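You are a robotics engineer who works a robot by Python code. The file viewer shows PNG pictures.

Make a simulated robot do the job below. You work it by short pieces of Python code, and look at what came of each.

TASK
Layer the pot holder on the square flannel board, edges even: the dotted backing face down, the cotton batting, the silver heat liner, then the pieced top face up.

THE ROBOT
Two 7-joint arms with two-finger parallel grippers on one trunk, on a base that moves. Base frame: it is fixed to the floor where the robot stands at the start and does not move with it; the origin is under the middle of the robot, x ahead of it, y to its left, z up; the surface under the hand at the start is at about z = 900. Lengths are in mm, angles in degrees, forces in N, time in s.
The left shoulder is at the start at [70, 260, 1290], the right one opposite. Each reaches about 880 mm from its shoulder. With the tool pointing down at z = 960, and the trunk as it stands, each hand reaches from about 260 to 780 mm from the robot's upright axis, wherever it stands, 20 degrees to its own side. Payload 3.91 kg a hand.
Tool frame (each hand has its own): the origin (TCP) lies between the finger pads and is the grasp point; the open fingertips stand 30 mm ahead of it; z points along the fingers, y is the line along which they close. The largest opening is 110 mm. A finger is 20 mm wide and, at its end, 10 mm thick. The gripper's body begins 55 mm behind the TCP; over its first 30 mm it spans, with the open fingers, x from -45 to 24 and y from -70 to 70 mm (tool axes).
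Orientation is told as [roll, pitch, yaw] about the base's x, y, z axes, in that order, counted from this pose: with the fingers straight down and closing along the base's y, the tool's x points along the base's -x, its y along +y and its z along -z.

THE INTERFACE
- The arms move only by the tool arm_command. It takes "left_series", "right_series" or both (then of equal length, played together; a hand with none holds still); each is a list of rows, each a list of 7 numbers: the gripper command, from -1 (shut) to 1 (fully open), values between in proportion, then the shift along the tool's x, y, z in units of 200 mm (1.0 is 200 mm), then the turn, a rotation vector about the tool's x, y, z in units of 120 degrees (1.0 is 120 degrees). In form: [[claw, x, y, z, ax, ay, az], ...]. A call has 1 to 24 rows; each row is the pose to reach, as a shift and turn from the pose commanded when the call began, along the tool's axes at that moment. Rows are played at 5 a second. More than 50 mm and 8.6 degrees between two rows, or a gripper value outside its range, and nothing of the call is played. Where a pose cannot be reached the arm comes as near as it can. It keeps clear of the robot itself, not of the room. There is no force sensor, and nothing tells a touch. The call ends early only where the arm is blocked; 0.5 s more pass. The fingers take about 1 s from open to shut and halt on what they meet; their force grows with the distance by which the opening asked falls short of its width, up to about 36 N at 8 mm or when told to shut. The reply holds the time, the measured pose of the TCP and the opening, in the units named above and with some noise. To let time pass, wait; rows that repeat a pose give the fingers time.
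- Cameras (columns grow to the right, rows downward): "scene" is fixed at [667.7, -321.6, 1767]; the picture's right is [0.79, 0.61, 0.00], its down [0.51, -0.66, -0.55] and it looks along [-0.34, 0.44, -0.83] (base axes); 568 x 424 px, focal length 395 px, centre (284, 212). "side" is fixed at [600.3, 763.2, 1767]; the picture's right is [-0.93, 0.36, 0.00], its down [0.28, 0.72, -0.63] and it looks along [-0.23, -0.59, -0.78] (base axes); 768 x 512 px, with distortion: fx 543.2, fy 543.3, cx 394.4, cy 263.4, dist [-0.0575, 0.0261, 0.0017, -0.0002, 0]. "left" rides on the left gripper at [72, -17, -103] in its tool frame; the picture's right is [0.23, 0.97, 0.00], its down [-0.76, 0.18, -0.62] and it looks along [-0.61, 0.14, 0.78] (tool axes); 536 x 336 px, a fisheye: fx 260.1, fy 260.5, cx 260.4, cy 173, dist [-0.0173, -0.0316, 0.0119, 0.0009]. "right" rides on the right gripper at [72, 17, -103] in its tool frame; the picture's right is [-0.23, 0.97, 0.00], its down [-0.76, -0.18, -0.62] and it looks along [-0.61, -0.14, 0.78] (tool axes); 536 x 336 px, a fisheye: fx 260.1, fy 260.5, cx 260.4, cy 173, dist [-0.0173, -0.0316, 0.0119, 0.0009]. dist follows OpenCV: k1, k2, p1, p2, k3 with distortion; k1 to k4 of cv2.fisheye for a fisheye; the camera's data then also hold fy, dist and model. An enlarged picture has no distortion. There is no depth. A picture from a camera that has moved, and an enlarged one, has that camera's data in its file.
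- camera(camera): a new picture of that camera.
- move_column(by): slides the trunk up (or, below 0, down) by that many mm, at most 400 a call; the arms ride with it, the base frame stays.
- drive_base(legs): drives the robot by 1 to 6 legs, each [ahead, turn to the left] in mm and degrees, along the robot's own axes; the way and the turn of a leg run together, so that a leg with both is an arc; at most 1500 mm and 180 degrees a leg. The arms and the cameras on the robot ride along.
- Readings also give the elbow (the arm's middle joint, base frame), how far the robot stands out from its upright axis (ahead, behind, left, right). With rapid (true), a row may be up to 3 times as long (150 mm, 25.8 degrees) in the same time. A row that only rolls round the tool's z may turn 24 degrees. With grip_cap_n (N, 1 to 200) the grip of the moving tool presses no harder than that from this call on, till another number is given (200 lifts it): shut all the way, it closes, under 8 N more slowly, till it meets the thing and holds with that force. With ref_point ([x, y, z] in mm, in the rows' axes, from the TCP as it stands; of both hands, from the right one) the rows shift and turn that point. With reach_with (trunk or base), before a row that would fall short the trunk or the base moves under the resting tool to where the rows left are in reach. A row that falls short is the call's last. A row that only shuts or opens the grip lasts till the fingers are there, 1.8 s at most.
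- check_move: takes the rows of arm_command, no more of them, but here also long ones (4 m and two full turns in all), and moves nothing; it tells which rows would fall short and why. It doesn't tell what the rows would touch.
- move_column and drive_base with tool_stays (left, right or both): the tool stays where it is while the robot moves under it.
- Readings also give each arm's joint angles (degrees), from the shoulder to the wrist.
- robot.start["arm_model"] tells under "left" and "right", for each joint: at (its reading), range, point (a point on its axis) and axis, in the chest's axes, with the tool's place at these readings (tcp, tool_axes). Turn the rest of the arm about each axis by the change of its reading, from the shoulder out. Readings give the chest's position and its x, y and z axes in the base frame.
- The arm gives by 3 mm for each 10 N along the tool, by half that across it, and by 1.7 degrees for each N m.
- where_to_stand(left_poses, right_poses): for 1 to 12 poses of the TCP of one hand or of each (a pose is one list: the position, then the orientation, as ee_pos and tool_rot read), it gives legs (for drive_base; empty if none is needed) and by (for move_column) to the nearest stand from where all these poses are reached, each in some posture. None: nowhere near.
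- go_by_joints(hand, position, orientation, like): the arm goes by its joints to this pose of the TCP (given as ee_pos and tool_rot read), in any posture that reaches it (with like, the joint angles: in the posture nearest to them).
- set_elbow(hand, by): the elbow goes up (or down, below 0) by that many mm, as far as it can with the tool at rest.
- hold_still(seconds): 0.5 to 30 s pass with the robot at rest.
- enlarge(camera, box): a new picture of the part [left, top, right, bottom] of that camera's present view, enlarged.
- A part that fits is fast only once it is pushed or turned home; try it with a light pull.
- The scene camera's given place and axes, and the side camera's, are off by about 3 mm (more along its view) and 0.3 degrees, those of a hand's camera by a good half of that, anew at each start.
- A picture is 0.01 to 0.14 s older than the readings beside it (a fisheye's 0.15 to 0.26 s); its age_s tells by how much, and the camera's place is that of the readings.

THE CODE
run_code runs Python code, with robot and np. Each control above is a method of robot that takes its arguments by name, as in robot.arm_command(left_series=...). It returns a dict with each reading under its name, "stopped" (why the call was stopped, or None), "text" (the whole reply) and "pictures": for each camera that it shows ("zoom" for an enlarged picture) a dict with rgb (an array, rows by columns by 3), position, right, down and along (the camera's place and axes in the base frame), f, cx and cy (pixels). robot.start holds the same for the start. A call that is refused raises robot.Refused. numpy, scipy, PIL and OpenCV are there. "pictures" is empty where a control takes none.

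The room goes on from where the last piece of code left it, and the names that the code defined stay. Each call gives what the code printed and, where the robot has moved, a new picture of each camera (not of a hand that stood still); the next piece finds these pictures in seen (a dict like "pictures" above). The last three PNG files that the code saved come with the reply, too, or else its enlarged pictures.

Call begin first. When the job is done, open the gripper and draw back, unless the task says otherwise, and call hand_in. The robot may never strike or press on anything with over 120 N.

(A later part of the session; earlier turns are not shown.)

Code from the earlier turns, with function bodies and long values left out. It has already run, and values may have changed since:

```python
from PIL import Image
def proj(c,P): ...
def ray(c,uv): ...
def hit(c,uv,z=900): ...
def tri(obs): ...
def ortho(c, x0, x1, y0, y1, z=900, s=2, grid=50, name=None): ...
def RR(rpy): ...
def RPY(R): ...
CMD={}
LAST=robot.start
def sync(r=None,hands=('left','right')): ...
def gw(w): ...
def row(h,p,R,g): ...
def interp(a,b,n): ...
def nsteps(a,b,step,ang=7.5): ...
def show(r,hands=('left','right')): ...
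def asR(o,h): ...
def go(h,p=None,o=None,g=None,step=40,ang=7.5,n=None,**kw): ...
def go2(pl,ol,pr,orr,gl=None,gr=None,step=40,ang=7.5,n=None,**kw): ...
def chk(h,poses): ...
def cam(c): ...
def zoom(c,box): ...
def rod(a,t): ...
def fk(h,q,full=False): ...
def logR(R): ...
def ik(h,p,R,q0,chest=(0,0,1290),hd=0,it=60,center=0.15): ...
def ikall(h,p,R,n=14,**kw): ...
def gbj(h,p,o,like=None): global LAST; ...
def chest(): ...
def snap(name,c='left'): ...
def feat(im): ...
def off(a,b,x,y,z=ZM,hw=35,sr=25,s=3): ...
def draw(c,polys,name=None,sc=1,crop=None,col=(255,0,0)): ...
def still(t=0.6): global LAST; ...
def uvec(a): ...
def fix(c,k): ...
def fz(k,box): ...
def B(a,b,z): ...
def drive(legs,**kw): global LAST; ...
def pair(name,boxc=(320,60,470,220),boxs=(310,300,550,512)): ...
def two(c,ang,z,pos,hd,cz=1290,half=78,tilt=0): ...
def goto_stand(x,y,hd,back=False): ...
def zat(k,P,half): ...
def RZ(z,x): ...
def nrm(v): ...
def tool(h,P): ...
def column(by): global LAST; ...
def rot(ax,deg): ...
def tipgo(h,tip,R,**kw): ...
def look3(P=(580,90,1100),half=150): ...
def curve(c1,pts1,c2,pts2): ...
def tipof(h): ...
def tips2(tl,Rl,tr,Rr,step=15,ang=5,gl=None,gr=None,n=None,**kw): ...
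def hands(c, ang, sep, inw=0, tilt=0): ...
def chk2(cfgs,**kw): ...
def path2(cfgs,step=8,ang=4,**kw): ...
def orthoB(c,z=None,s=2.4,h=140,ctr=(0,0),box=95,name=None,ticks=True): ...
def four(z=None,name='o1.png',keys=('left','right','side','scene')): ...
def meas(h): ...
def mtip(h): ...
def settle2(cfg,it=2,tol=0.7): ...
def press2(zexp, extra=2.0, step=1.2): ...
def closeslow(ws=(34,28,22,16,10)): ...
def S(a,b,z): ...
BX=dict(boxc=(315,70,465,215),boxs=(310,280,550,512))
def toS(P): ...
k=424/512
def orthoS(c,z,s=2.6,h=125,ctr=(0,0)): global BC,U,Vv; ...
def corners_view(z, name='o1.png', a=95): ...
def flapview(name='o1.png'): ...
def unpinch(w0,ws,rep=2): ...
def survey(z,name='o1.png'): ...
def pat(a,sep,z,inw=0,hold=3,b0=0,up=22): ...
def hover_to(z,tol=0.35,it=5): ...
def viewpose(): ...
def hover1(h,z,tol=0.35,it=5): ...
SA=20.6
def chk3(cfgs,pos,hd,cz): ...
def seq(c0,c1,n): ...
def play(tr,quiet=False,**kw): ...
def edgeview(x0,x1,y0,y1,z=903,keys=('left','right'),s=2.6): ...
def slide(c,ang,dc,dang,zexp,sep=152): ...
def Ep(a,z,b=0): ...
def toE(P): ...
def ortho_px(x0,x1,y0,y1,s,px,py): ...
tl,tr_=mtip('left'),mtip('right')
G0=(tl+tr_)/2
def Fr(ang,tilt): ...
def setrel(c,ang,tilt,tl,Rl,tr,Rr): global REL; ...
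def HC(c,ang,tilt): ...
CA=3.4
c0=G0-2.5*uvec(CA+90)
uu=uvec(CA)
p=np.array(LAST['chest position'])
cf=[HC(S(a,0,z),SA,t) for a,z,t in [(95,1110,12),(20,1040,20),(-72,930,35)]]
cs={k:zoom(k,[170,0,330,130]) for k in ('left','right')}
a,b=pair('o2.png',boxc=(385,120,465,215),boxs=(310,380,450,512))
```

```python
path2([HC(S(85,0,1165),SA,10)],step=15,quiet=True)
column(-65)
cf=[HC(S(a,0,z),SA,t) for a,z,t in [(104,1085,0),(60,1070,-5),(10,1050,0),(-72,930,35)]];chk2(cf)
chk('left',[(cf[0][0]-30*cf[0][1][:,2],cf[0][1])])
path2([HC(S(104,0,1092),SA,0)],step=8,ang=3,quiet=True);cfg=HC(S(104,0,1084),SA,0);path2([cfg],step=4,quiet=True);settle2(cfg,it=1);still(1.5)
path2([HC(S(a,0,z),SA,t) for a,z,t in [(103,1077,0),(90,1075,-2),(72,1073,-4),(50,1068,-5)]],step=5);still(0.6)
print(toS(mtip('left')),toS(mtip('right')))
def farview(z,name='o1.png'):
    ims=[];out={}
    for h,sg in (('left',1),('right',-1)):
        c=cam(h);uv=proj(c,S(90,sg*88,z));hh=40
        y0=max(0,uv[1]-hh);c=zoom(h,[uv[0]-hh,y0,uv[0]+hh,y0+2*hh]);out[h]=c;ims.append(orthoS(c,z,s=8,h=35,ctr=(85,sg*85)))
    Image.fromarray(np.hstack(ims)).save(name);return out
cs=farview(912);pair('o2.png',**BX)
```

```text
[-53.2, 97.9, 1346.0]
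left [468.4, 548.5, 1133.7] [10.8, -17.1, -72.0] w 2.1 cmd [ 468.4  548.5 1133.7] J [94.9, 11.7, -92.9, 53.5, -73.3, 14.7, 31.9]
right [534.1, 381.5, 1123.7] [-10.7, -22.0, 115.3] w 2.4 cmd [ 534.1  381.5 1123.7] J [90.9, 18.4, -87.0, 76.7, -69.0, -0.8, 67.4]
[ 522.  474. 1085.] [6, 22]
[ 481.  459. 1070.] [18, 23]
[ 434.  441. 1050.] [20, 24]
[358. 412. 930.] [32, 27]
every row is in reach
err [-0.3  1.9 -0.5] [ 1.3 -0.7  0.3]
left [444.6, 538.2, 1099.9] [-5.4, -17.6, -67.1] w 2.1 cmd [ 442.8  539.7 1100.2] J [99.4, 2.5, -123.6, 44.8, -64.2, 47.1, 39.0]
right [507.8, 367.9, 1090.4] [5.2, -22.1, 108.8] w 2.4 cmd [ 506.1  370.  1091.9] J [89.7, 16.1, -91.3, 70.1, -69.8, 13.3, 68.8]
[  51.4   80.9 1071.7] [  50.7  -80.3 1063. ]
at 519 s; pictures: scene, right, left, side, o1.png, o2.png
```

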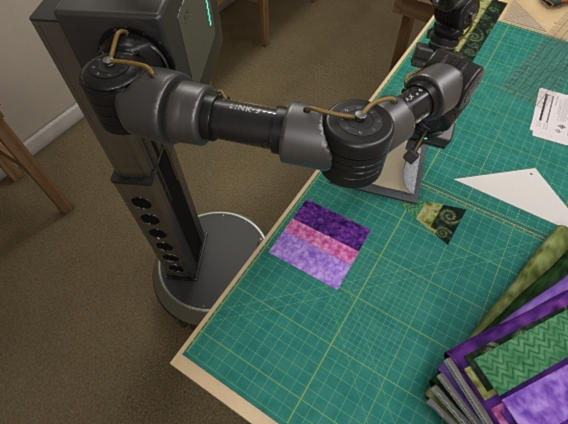

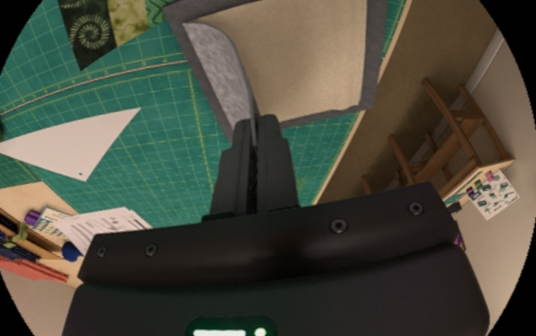

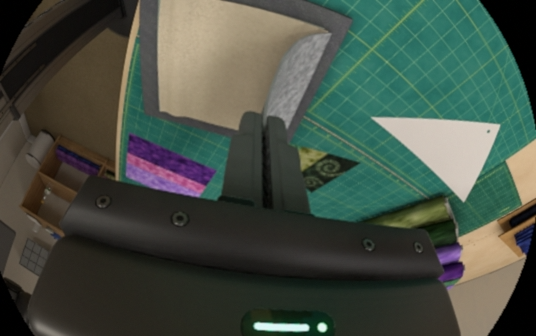

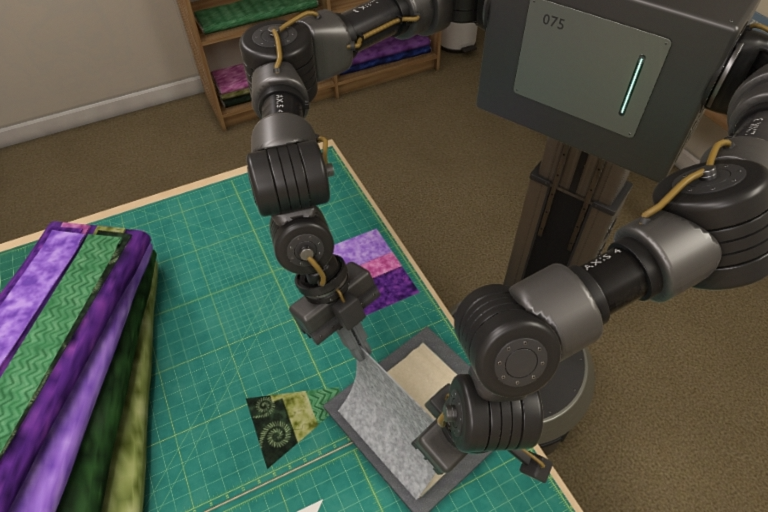

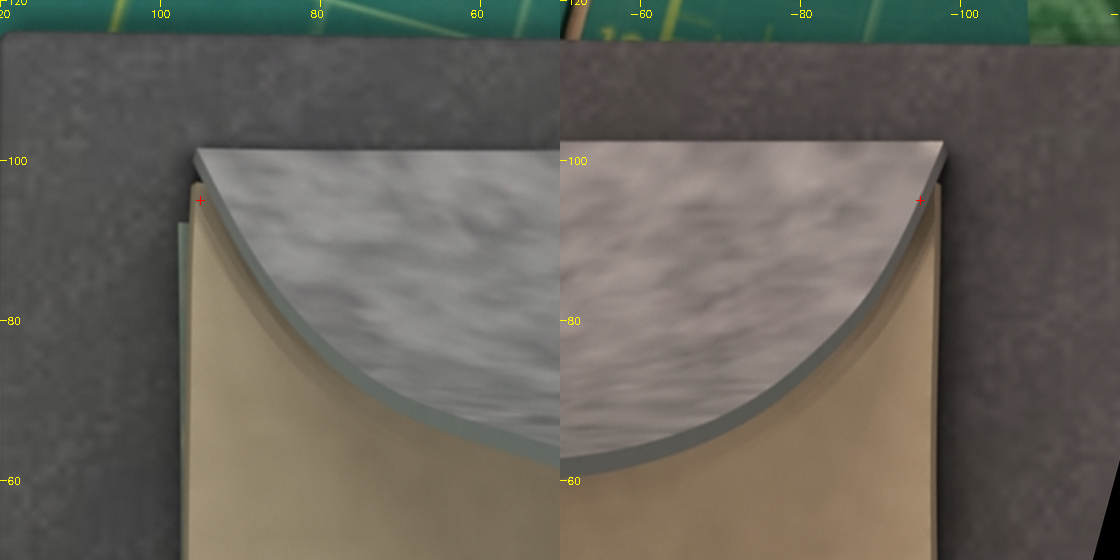

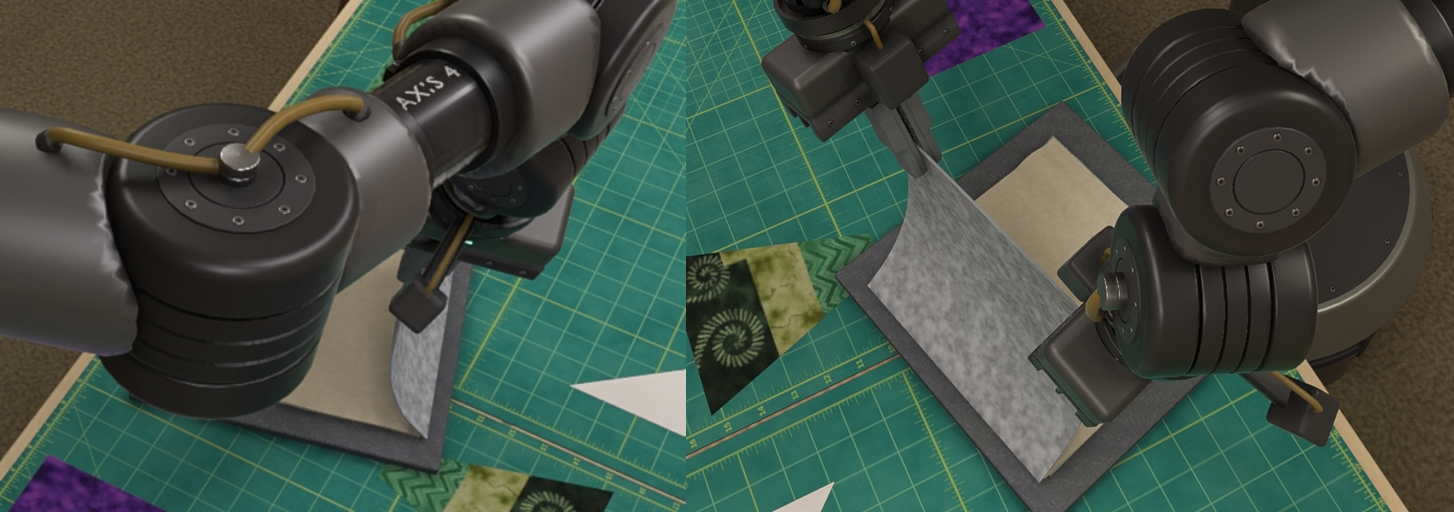

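```python
path2([HC(S(a,0,z),SA,t) for a,z,t in [(36,1061,-2),(25,1055,0)]],step=4);still(0.6)
print(toS(mtip('left')),toS(mtip('right')))
cs=farview(913,'o1.png')
path2([HC(S(a,0,z),SA,t) for a,z,t in [(21,1055,0)]],step=2);still(0.6)
print(toS(mtip('left')),toS(mtip('right')))
cs=farview(913,'o2.png')
```

```text
left [417.8, 530.4, 1085.9] [-0.3, -17.8, -68.6] w 2.1 cmd [ 416.8  529.9 1087.3] J [98.2, 13.8, -111.7, 65.8, -61.9, 28.4, 46.4]
right [482.0, 359.2, 1078.7] [-0.2, -22.5, 111.0] w 2.4 cmd [ 480.7  360.5 1079. ] J [87.2, 19.8, -89.6, 83.4, -67.3, 3.2, 75.1]
[  26.    83.  1057.2] [  25.8  -79.1 1051. ]
left [413.2, 529.5, 1086.9] [-0.3, -17.8, -68.6] w 2.1 cmd [ 413.   528.5 1087.3] J [98.2, 14.6, -111.2, 67.6, -62.0, 27.5, 47.1]
right [477.5, 357.4, 1079.9] [-0.1, -22.5, 111.0] w 2.4 cmd [ 477.   359.1 1079. ] J [87.1, 19.9, -89.4, 84.6, -67.4, 2.7, 76.0]
[  21.4   83.4 1058.5] [  21.1  -79.6 1052.4]
at 523 s; pictures: scene, right, left, side, o1.png, o2.png
```

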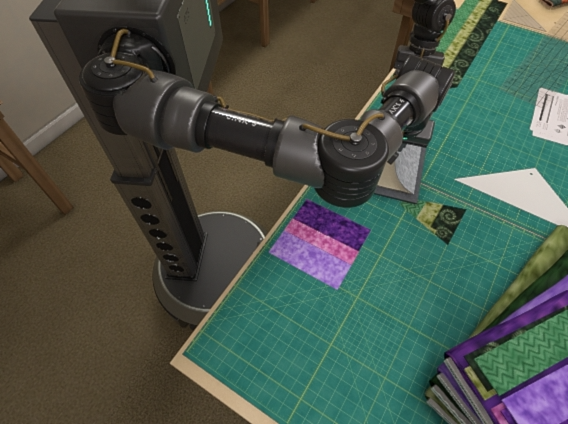

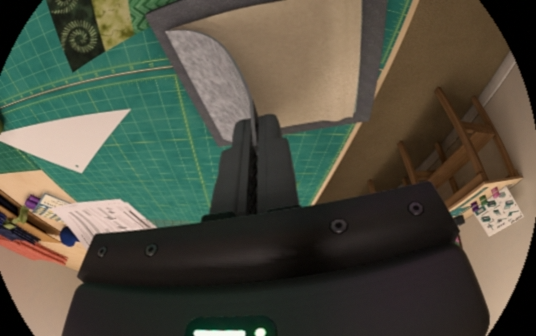

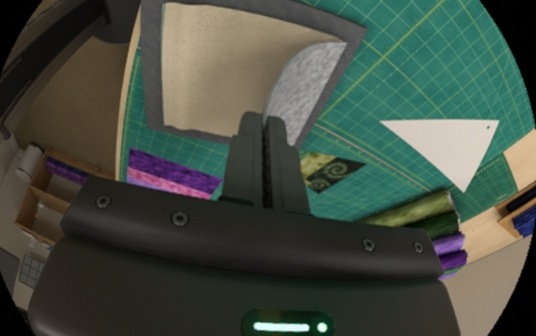

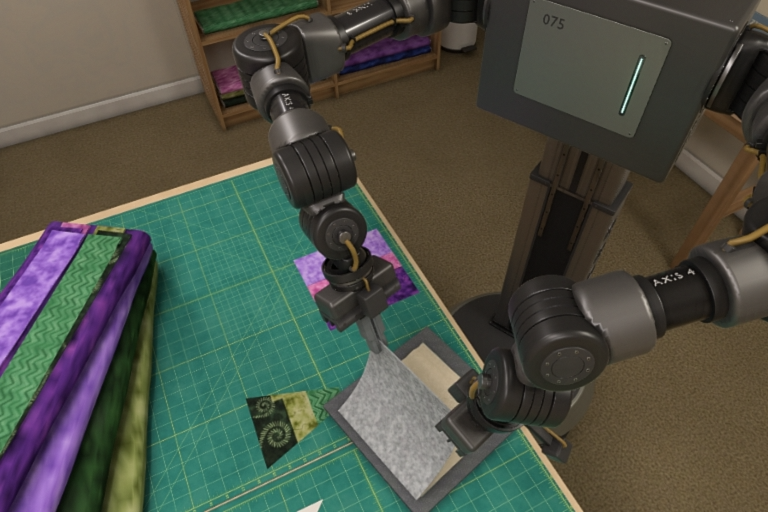

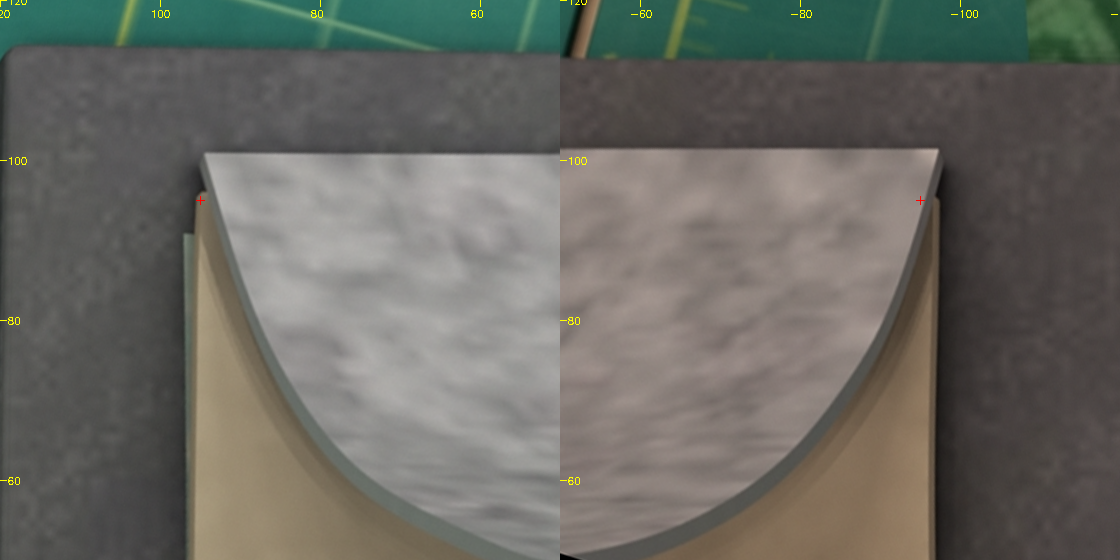

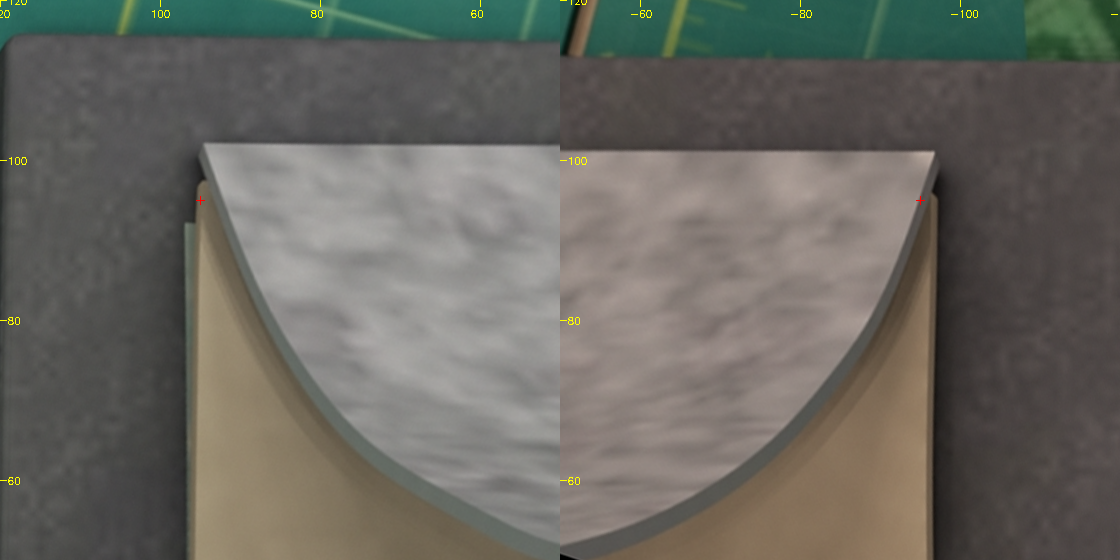

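```python
path2([HC(S(15,0,1055),SA,0)],step=2);still(0.6)
print(toS(mtip('left')),toS(mtip('right')))
cs=farview(913,'o2.png')
```

```text
left [406.9, 526.1, 1086.6] [-0.3, -17.8, -68.5] w 2.1 cmd [ 407.4  526.4 1087.3] J [98.1, 15.6, -110.5, 69.8, -62.1, 26.3, 48.1]
right [471.7, 355.1, 1078.8] [-0.2, -22.5, 111.0] w 2.4 cmd [ 471.3  357.  1079. ] J [86.8, 20.3, -89.1, 86.3, -67.6, 1.9, 77.2]
[  14.3   82.7 1058. ] [  14.8  -79.5 1051.1]
at 525 s; pictures: scene, right, left, side, o2.png
```

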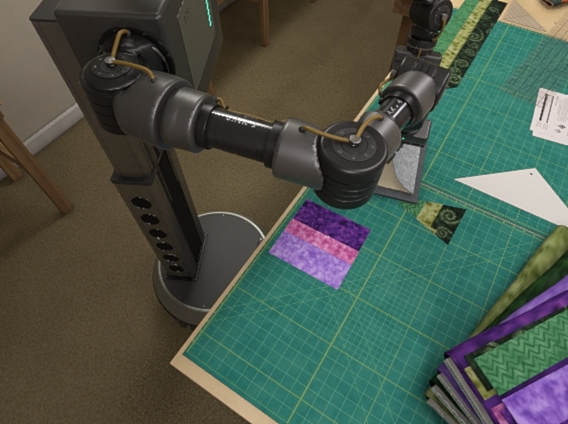

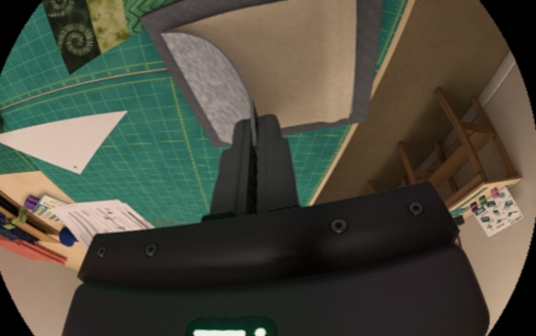

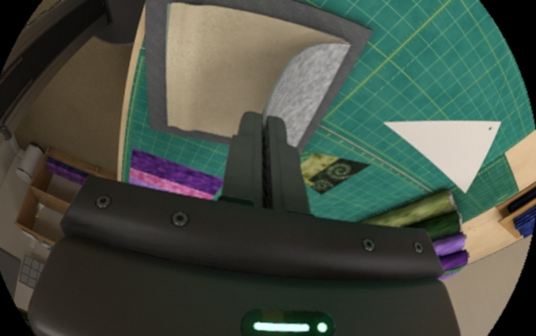

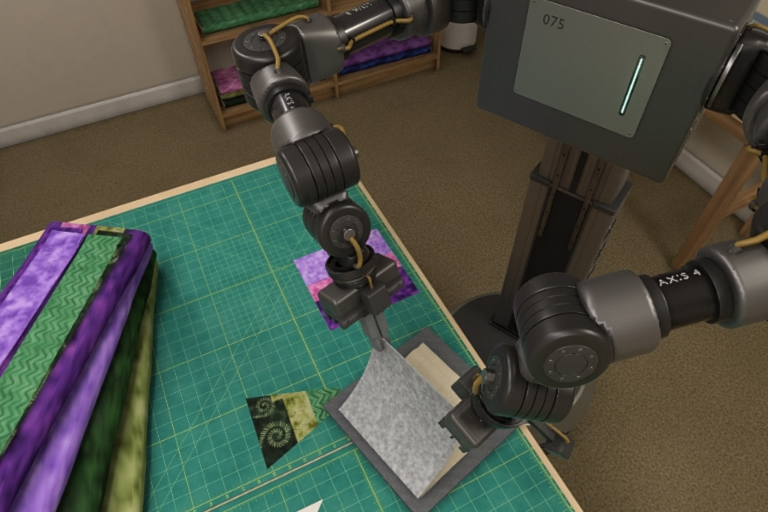

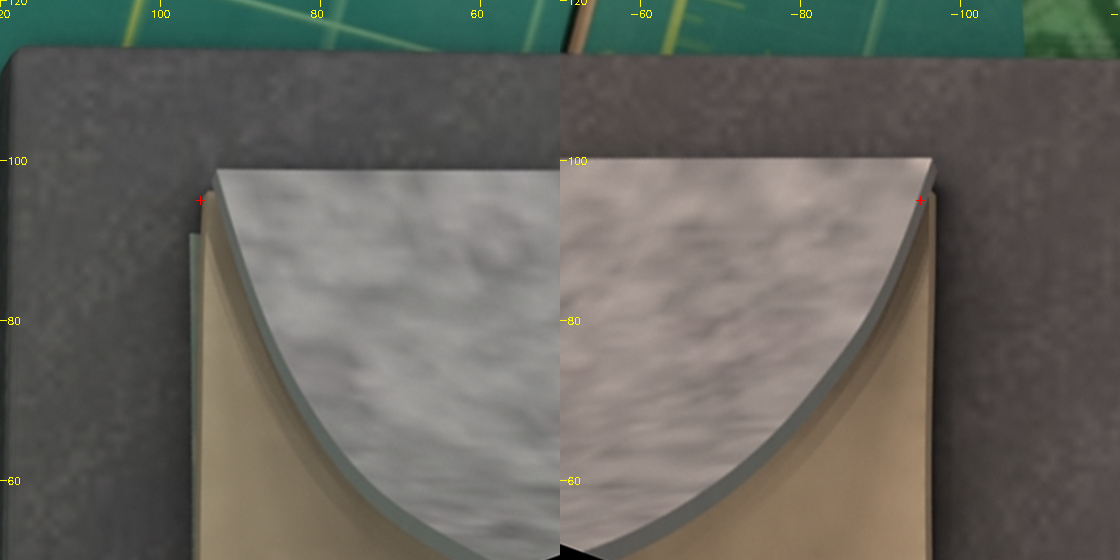

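```python
path2([HC(S(11,1,1055),SA,0)],step=2);still(0.6)
cs=farview(913,'o1.png')
path2([HC(S(a,0.5,z),SA,t) for a,z,t in [(6,1040,5),(-14,1008,15),(-40,972,25)]],step=6,ang=3);still(0.6)
print(toS(mtip('left')),toS(mtip('right')))
cs=farview(915,'o2.png')
```

```text
left [403.7, 525.0, 1086.0] [-0.3, -17.8, -68.5] w 2.1 cmd [ 403.3  525.9 1087.3] J [98.2, 16.3, -110.1, 71.2, -62.1, 25.6, 48.7]
right [467.8, 354.2, 1076.6] [-0.2, -22.5, 111.1] w 2.4 cmd [ 467.2  356.5 1079. ] J [86.7, 20.4, -88.9, 87.3, -67.7, 1.4, 77.9]
left [342.4, 502.9, 1000.9] [25.8, -16.8, -76.5] w 2.1 cmd [ 343.   502.7 1001.2] J [85.4, 33.7, -108.2, 106.0, -41.1, -18.8, 48.8]
right [411.7, 332.5, 993.6] [-26.8, -20.0, 121.1] w 2.4 cmd [410.2 334.5 993.8] J [76.8, 21.1, -98.2, 110.1, -58.1, -41.7, 83.1]
[-42.3  83.5 974.9] [-37.6 -79.6 968.7]
at 531 s; pictures: scene, right, left, side, o1.png, o2.png
```

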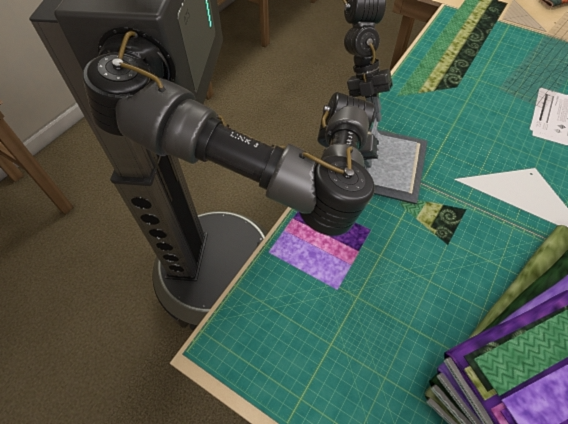

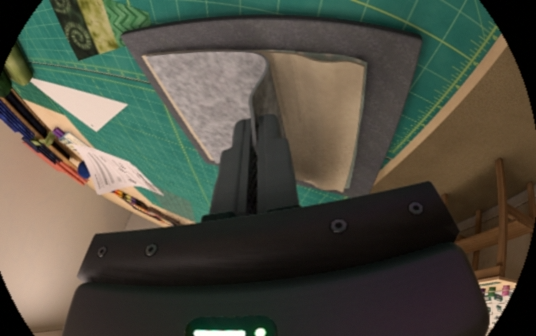

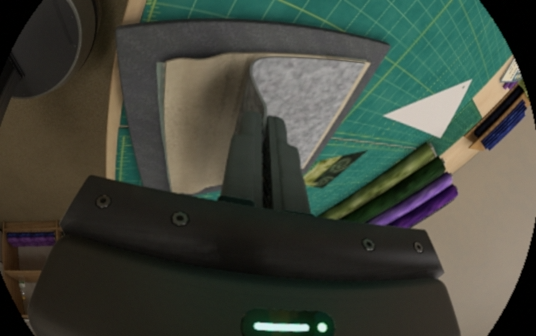

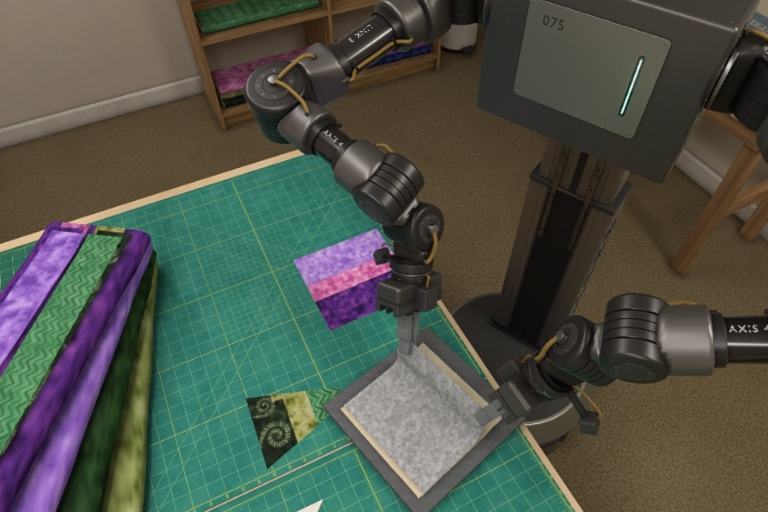

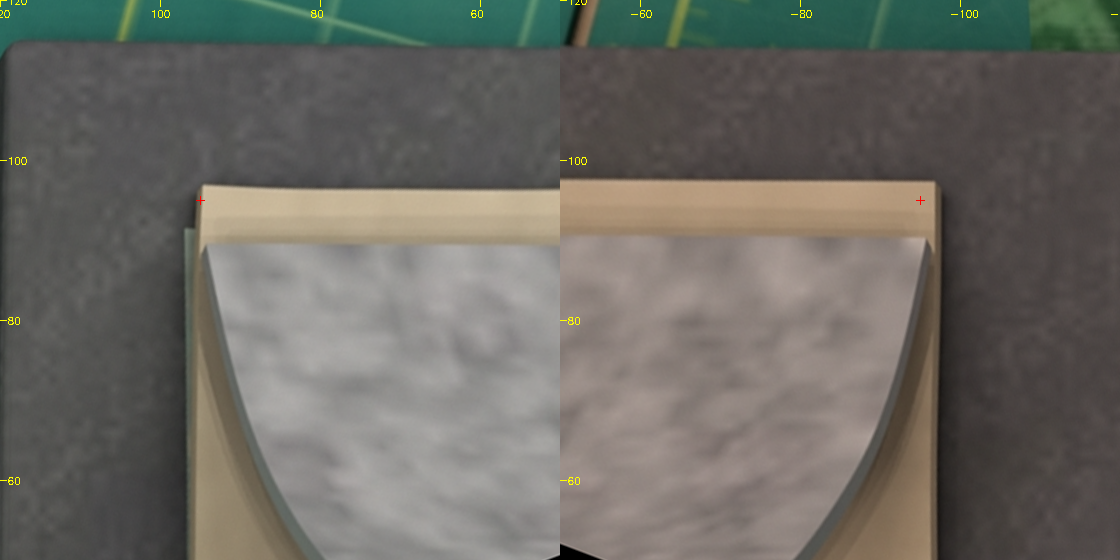

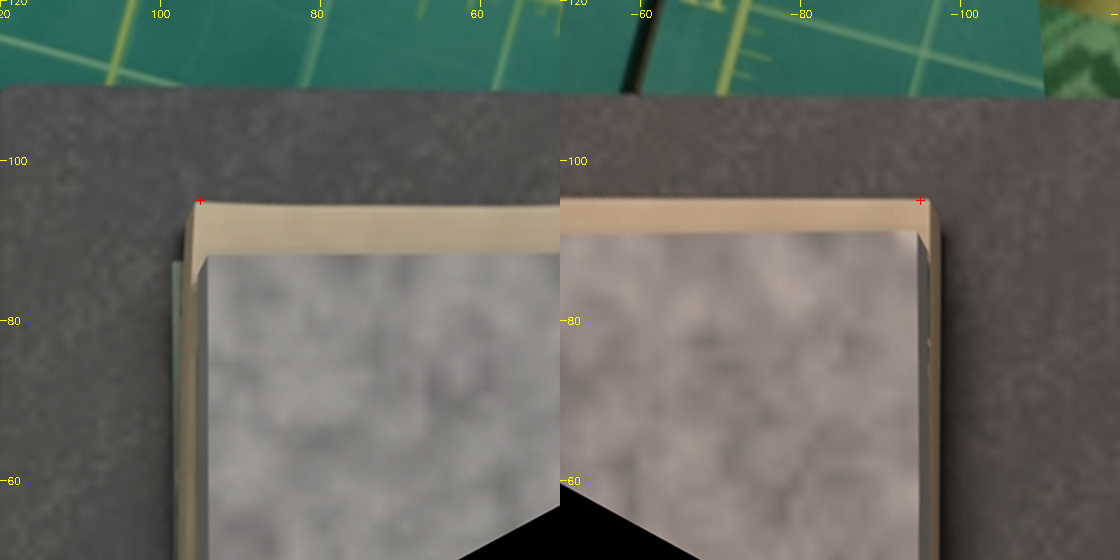

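```python
path2([HC(S(a,0.5,z),SA,t) for a,z,t in [(-12,1008,15),(15,1040,5),(50,1068,0),(80,1086,0),(95,1090,0)]],step=8,ang=3,quiet=True)
cfg=HC(S(95,1,1087),SA,0);path2([cfg],step=3,quiet=True);settle2(cfg,it=2);still(1.5)
cs=farview(913,'o1.png');print(toS(mtip('left')),toS(mtip('right')))
```

```text
err [1.3 1.3 0.5] [ 0.7 -0.4  0.5]
[  96.6   84.2 1091.3] [  95.6  -77.2 1083.4]
at 542 s; pictures: scene, right, left, side, o1.png
```

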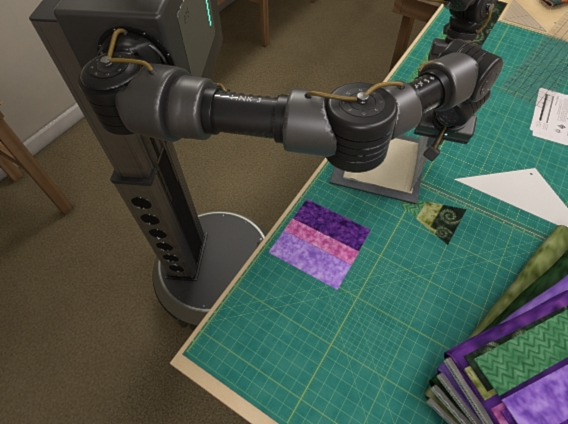

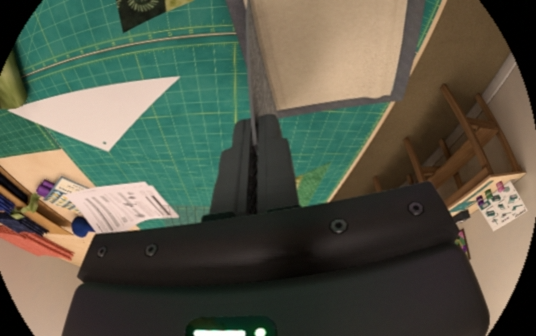

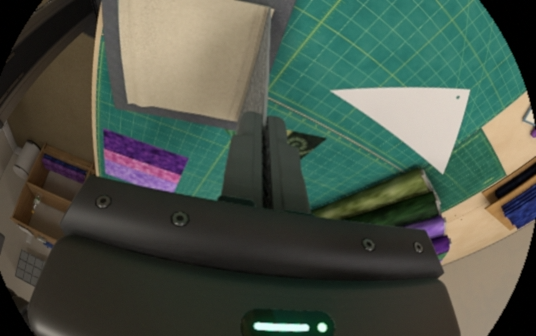

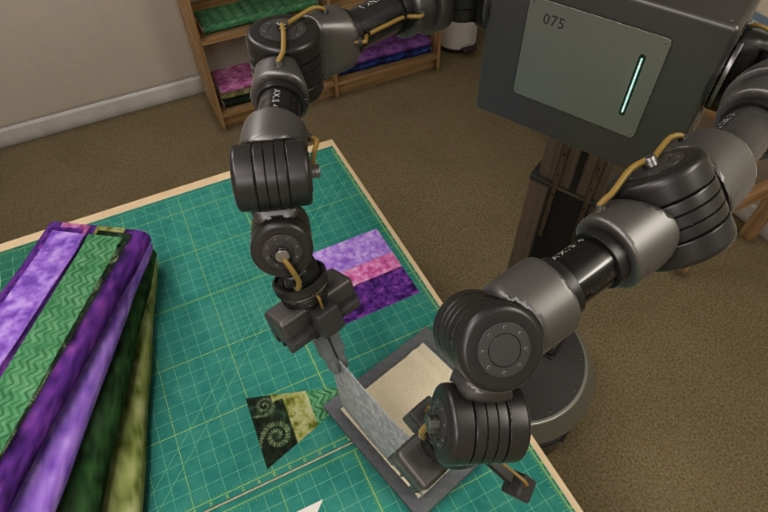

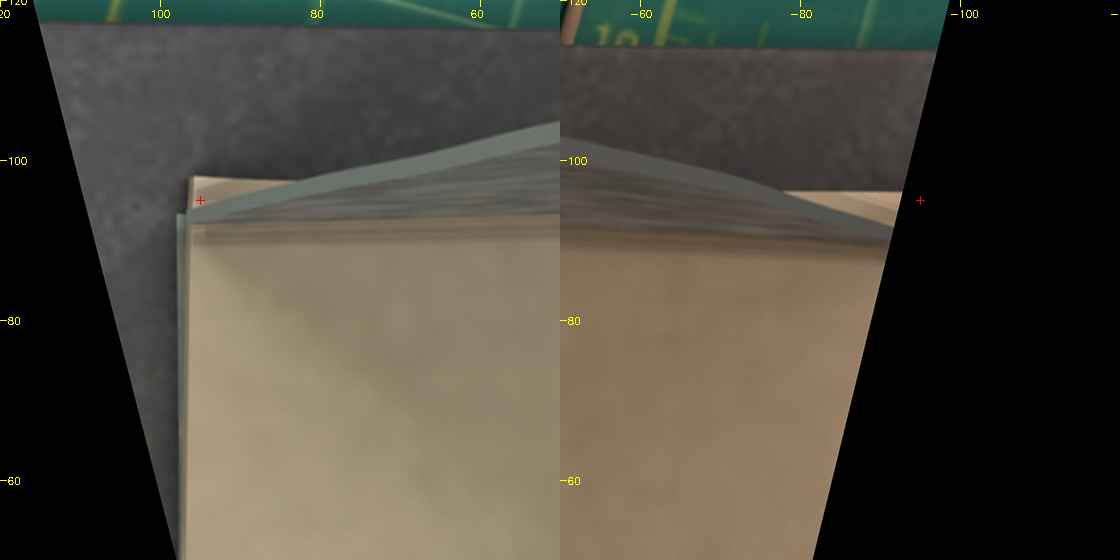

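```python
cfg=HC(S(95,1,1100),SA,0);path2([cfg],step=4,quiet=True);settle2(cfg,it=1);still(2)
cs=farview(913,'o1.png');print(toS(mtip('left')),toS(mtip('right')))
cs={k_:zoom(k_,[220,0,300,60]) for k_ in ('left','right')}
Image.fromarray(np.hstack([cs[k_]['rgb'] for k_ in cs])).save('o3.png');a,b=pair('o2.png',boxc=(400,170,440,210),boxs=(325,385,435,505))
```

```text
err [ 1.   0.1 -0.8] [-0.6 -0.7  1.4]
[  95.9   83.7 1103. ] [  94.1  -77.  1097.8]
at 547 s; pictures: scene, right, left, side, o1.png, o3.png, o2.png
```

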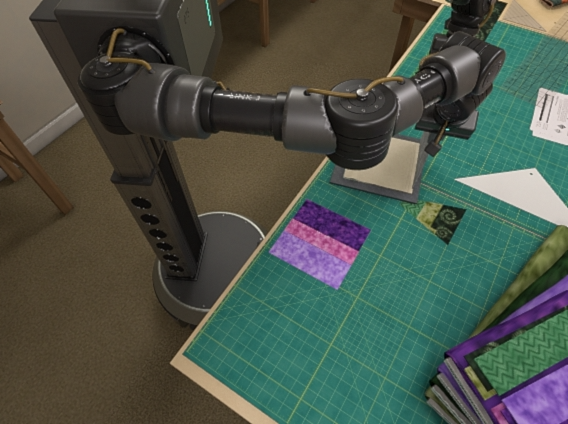

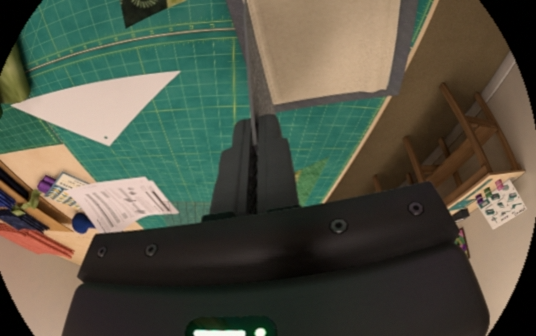

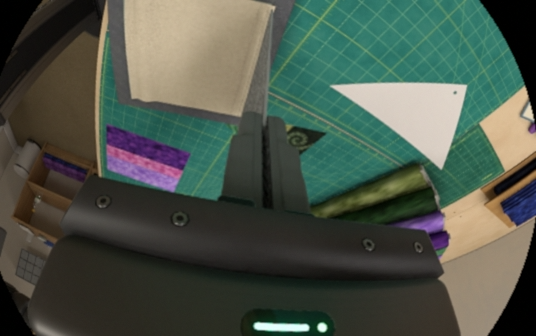

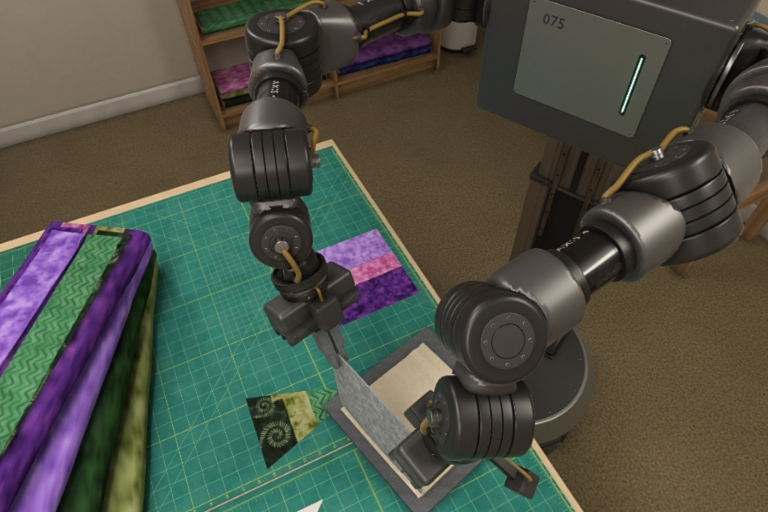

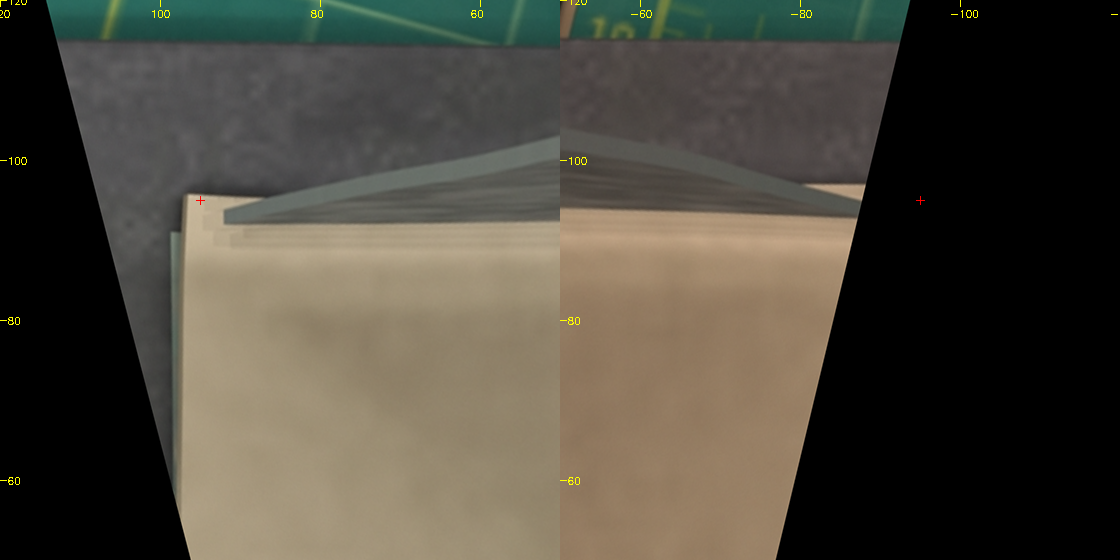

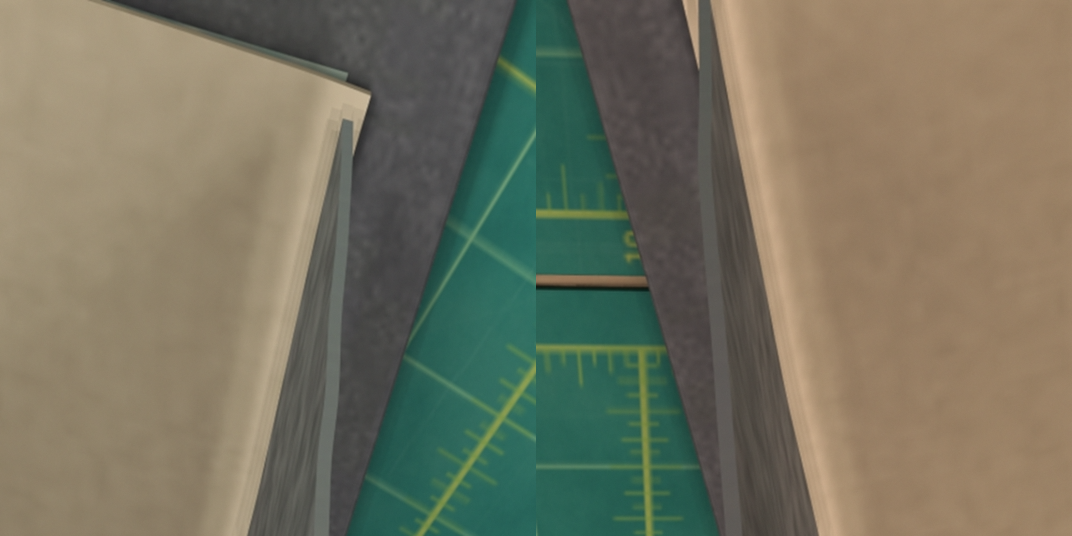

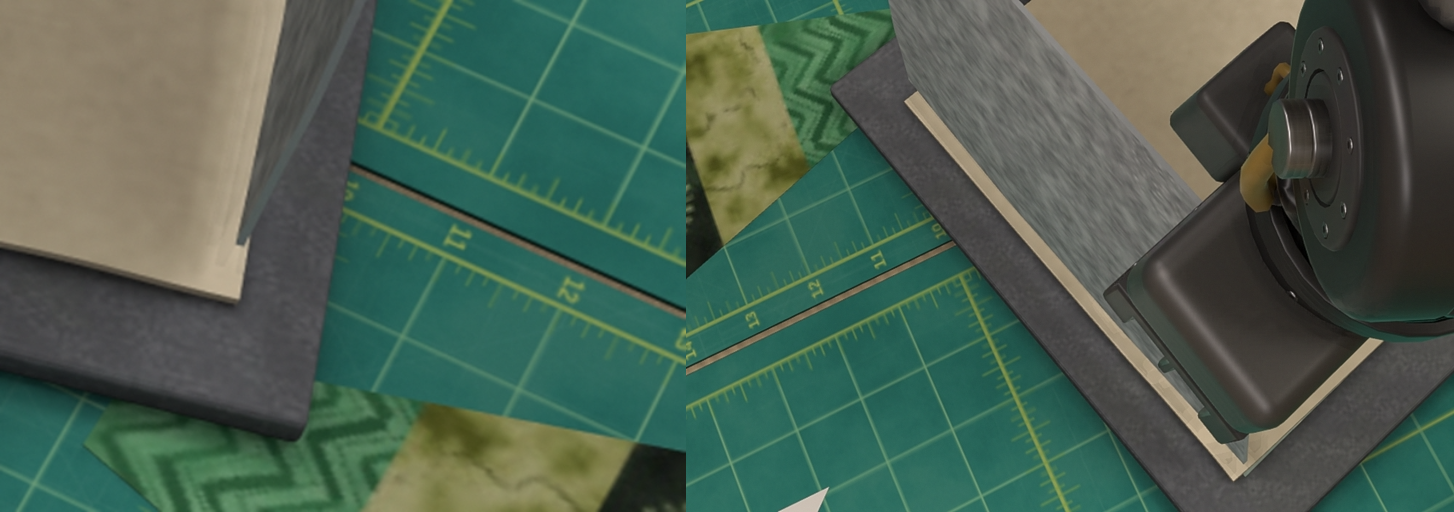

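```python
go2(CMD['left'][0]+uvec(SA)*1.8,None,CMD['right'][0]+uvec(SA)*2.3,None,n=2,quiet=True);still(1.5)
go2(CMD['left'][0]-[0,0,16.5],None,CMD['right'][0]-[0,0,16.5],None,step=3,quiet=True);still(0.5)
print(toS(mtip('left')),toS(mtip('right')));cs=farview(913,'o1.png')
path2([HC(S(a,1,z),SA,t) for a,z,t in [(85,1082.5,-2),(65,1079,-4),(46,1071,-4),(30,1058,0)]],step=5);still(0.6)
cs=farview(913,'o2.png')
```

```text
[  98.    84.6 1087.4] [  96.2  -77.  1080.1]
left [422.5, 532.5, 1089.9] [-0.2, -18.1, -68.7] w 2.1 cmd [ 421.1  532.6 1090.3] J [97.4, 13.2, -109.9, 63.2, -64.1, 28.3, 44.0]
right [485.6, 361.7, 1080.7] [-0.4, -22.3, 111.2] w 2.4 cmd [ 485.   363.2 1082. ] J [86.5, 19.1, -87.6, 81.5, -69.4, 2.7, 73.5]
at 557 s; pictures: scene, right, left, side, o1.png, o2.png
```

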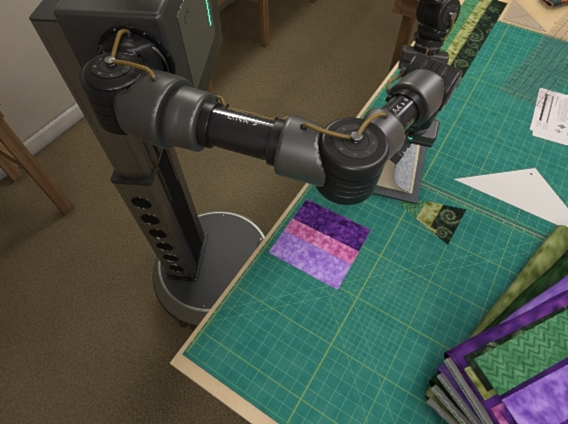

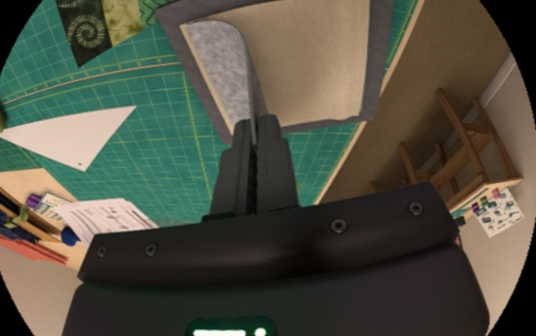

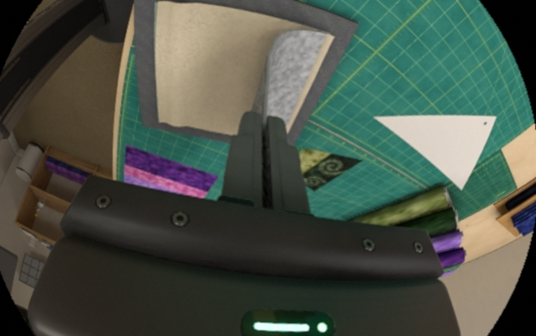

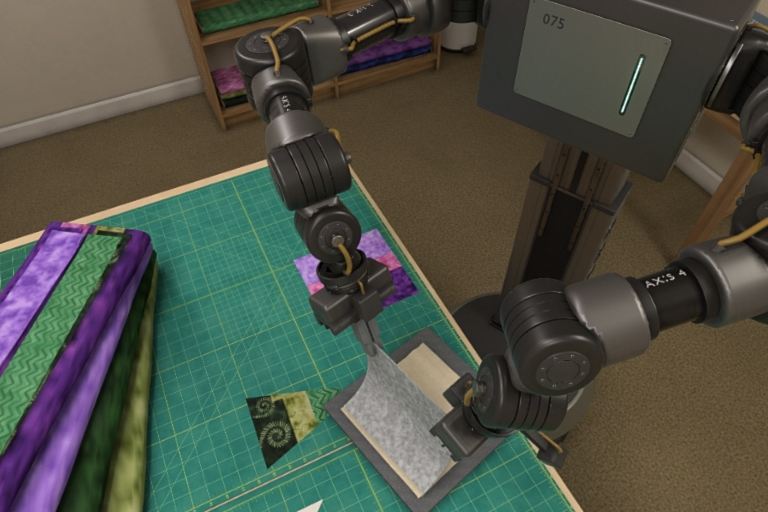

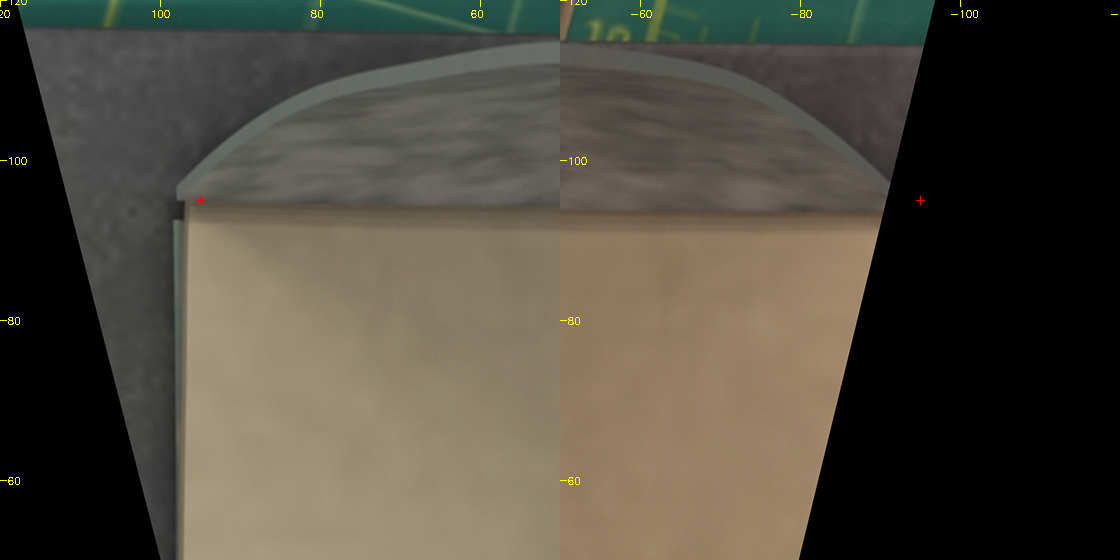

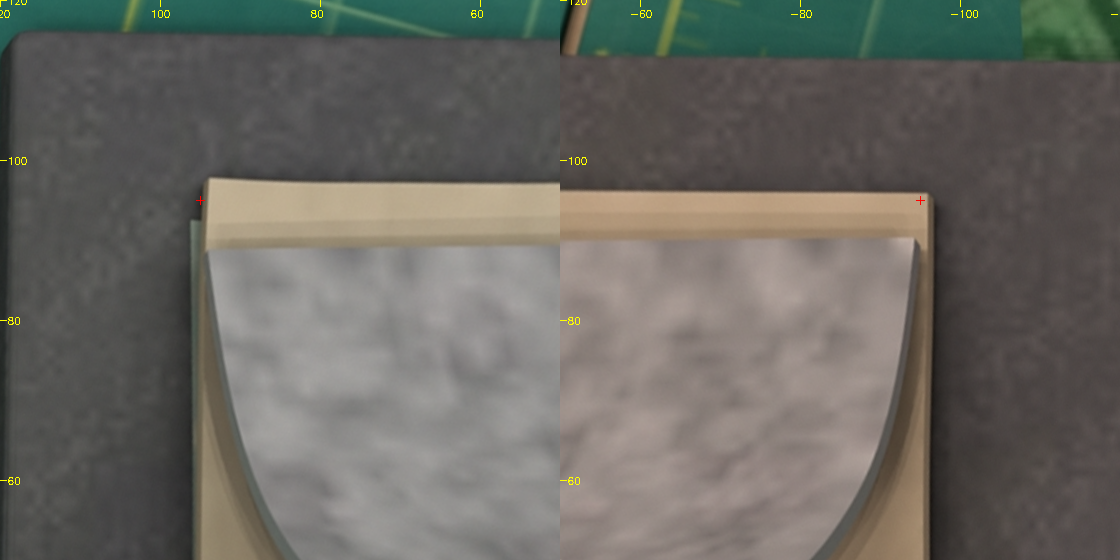

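```python
path2([HC(S(a,1,z),SA,t) for a,z,t in [(50,1072,0),(80,1092,0),(95,1100,0),(104,1097,0)]],step=6,ang=3,quiet=True)
cfg=HC(S(105,1,1090),SA,0);path2([cfg],step=3,quiet=True);settle2(cfg,it=1);still(2)
path2([HC(S(a,1,z),SA,t) for a,z,t in [(104,1080,0),(90,1077,-2),(72,1073,-4),(50,1067,-5),(34,1056,0)]],step=5);still(0.6)
cs=farview(913,'o1.png')
path2([HC(S(a,1,z),SA,t) for a,z,t in [(20,1036,5),(-4,1004,15),(-34,968,25)]],step=6,ang=3);still(0.6)
cs=farview(915,'o2.png')
```

```text
err [1.4 0.4 0.7] [-0.1  0.5 -1. ]
left [424.9, 535.1, 1088.1] [-0.1, -18.0, -68.7] w 2.1 cmd [ 424.9  534.  1088.3] J [95.5, 12.6, -107.3, 60.4, -66.6, 26.6, 41.2]
right [488.6, 363.0, 1080.1] [-0.2, -22.4, 110.9] w 2.4 cmd [ 488.8  364.6 1080. ] J [85.5, 18.8, -87.1, 80.2, -69.2, 2.1, 72.3]
left [349.0, 505.4, 997.2] [26.0, -16.4, -76.6] w 2.1 cmd [348.4 505.3 997.2] J [81.0, 33.7, -103.1, 103.4, -43.6, -19.8, 45.3]
right [416.8, 336.2, 990.4] [-26.8, -19.9, 120.8] w 2.4 cmd [415.6 337.1 989.8] J [73.2, 21.5, -94.6, 107.5, -58.2, -42.5, 78.4]
at 575 s; pictures: scene, right, left, side, o1.png, o2.png
```

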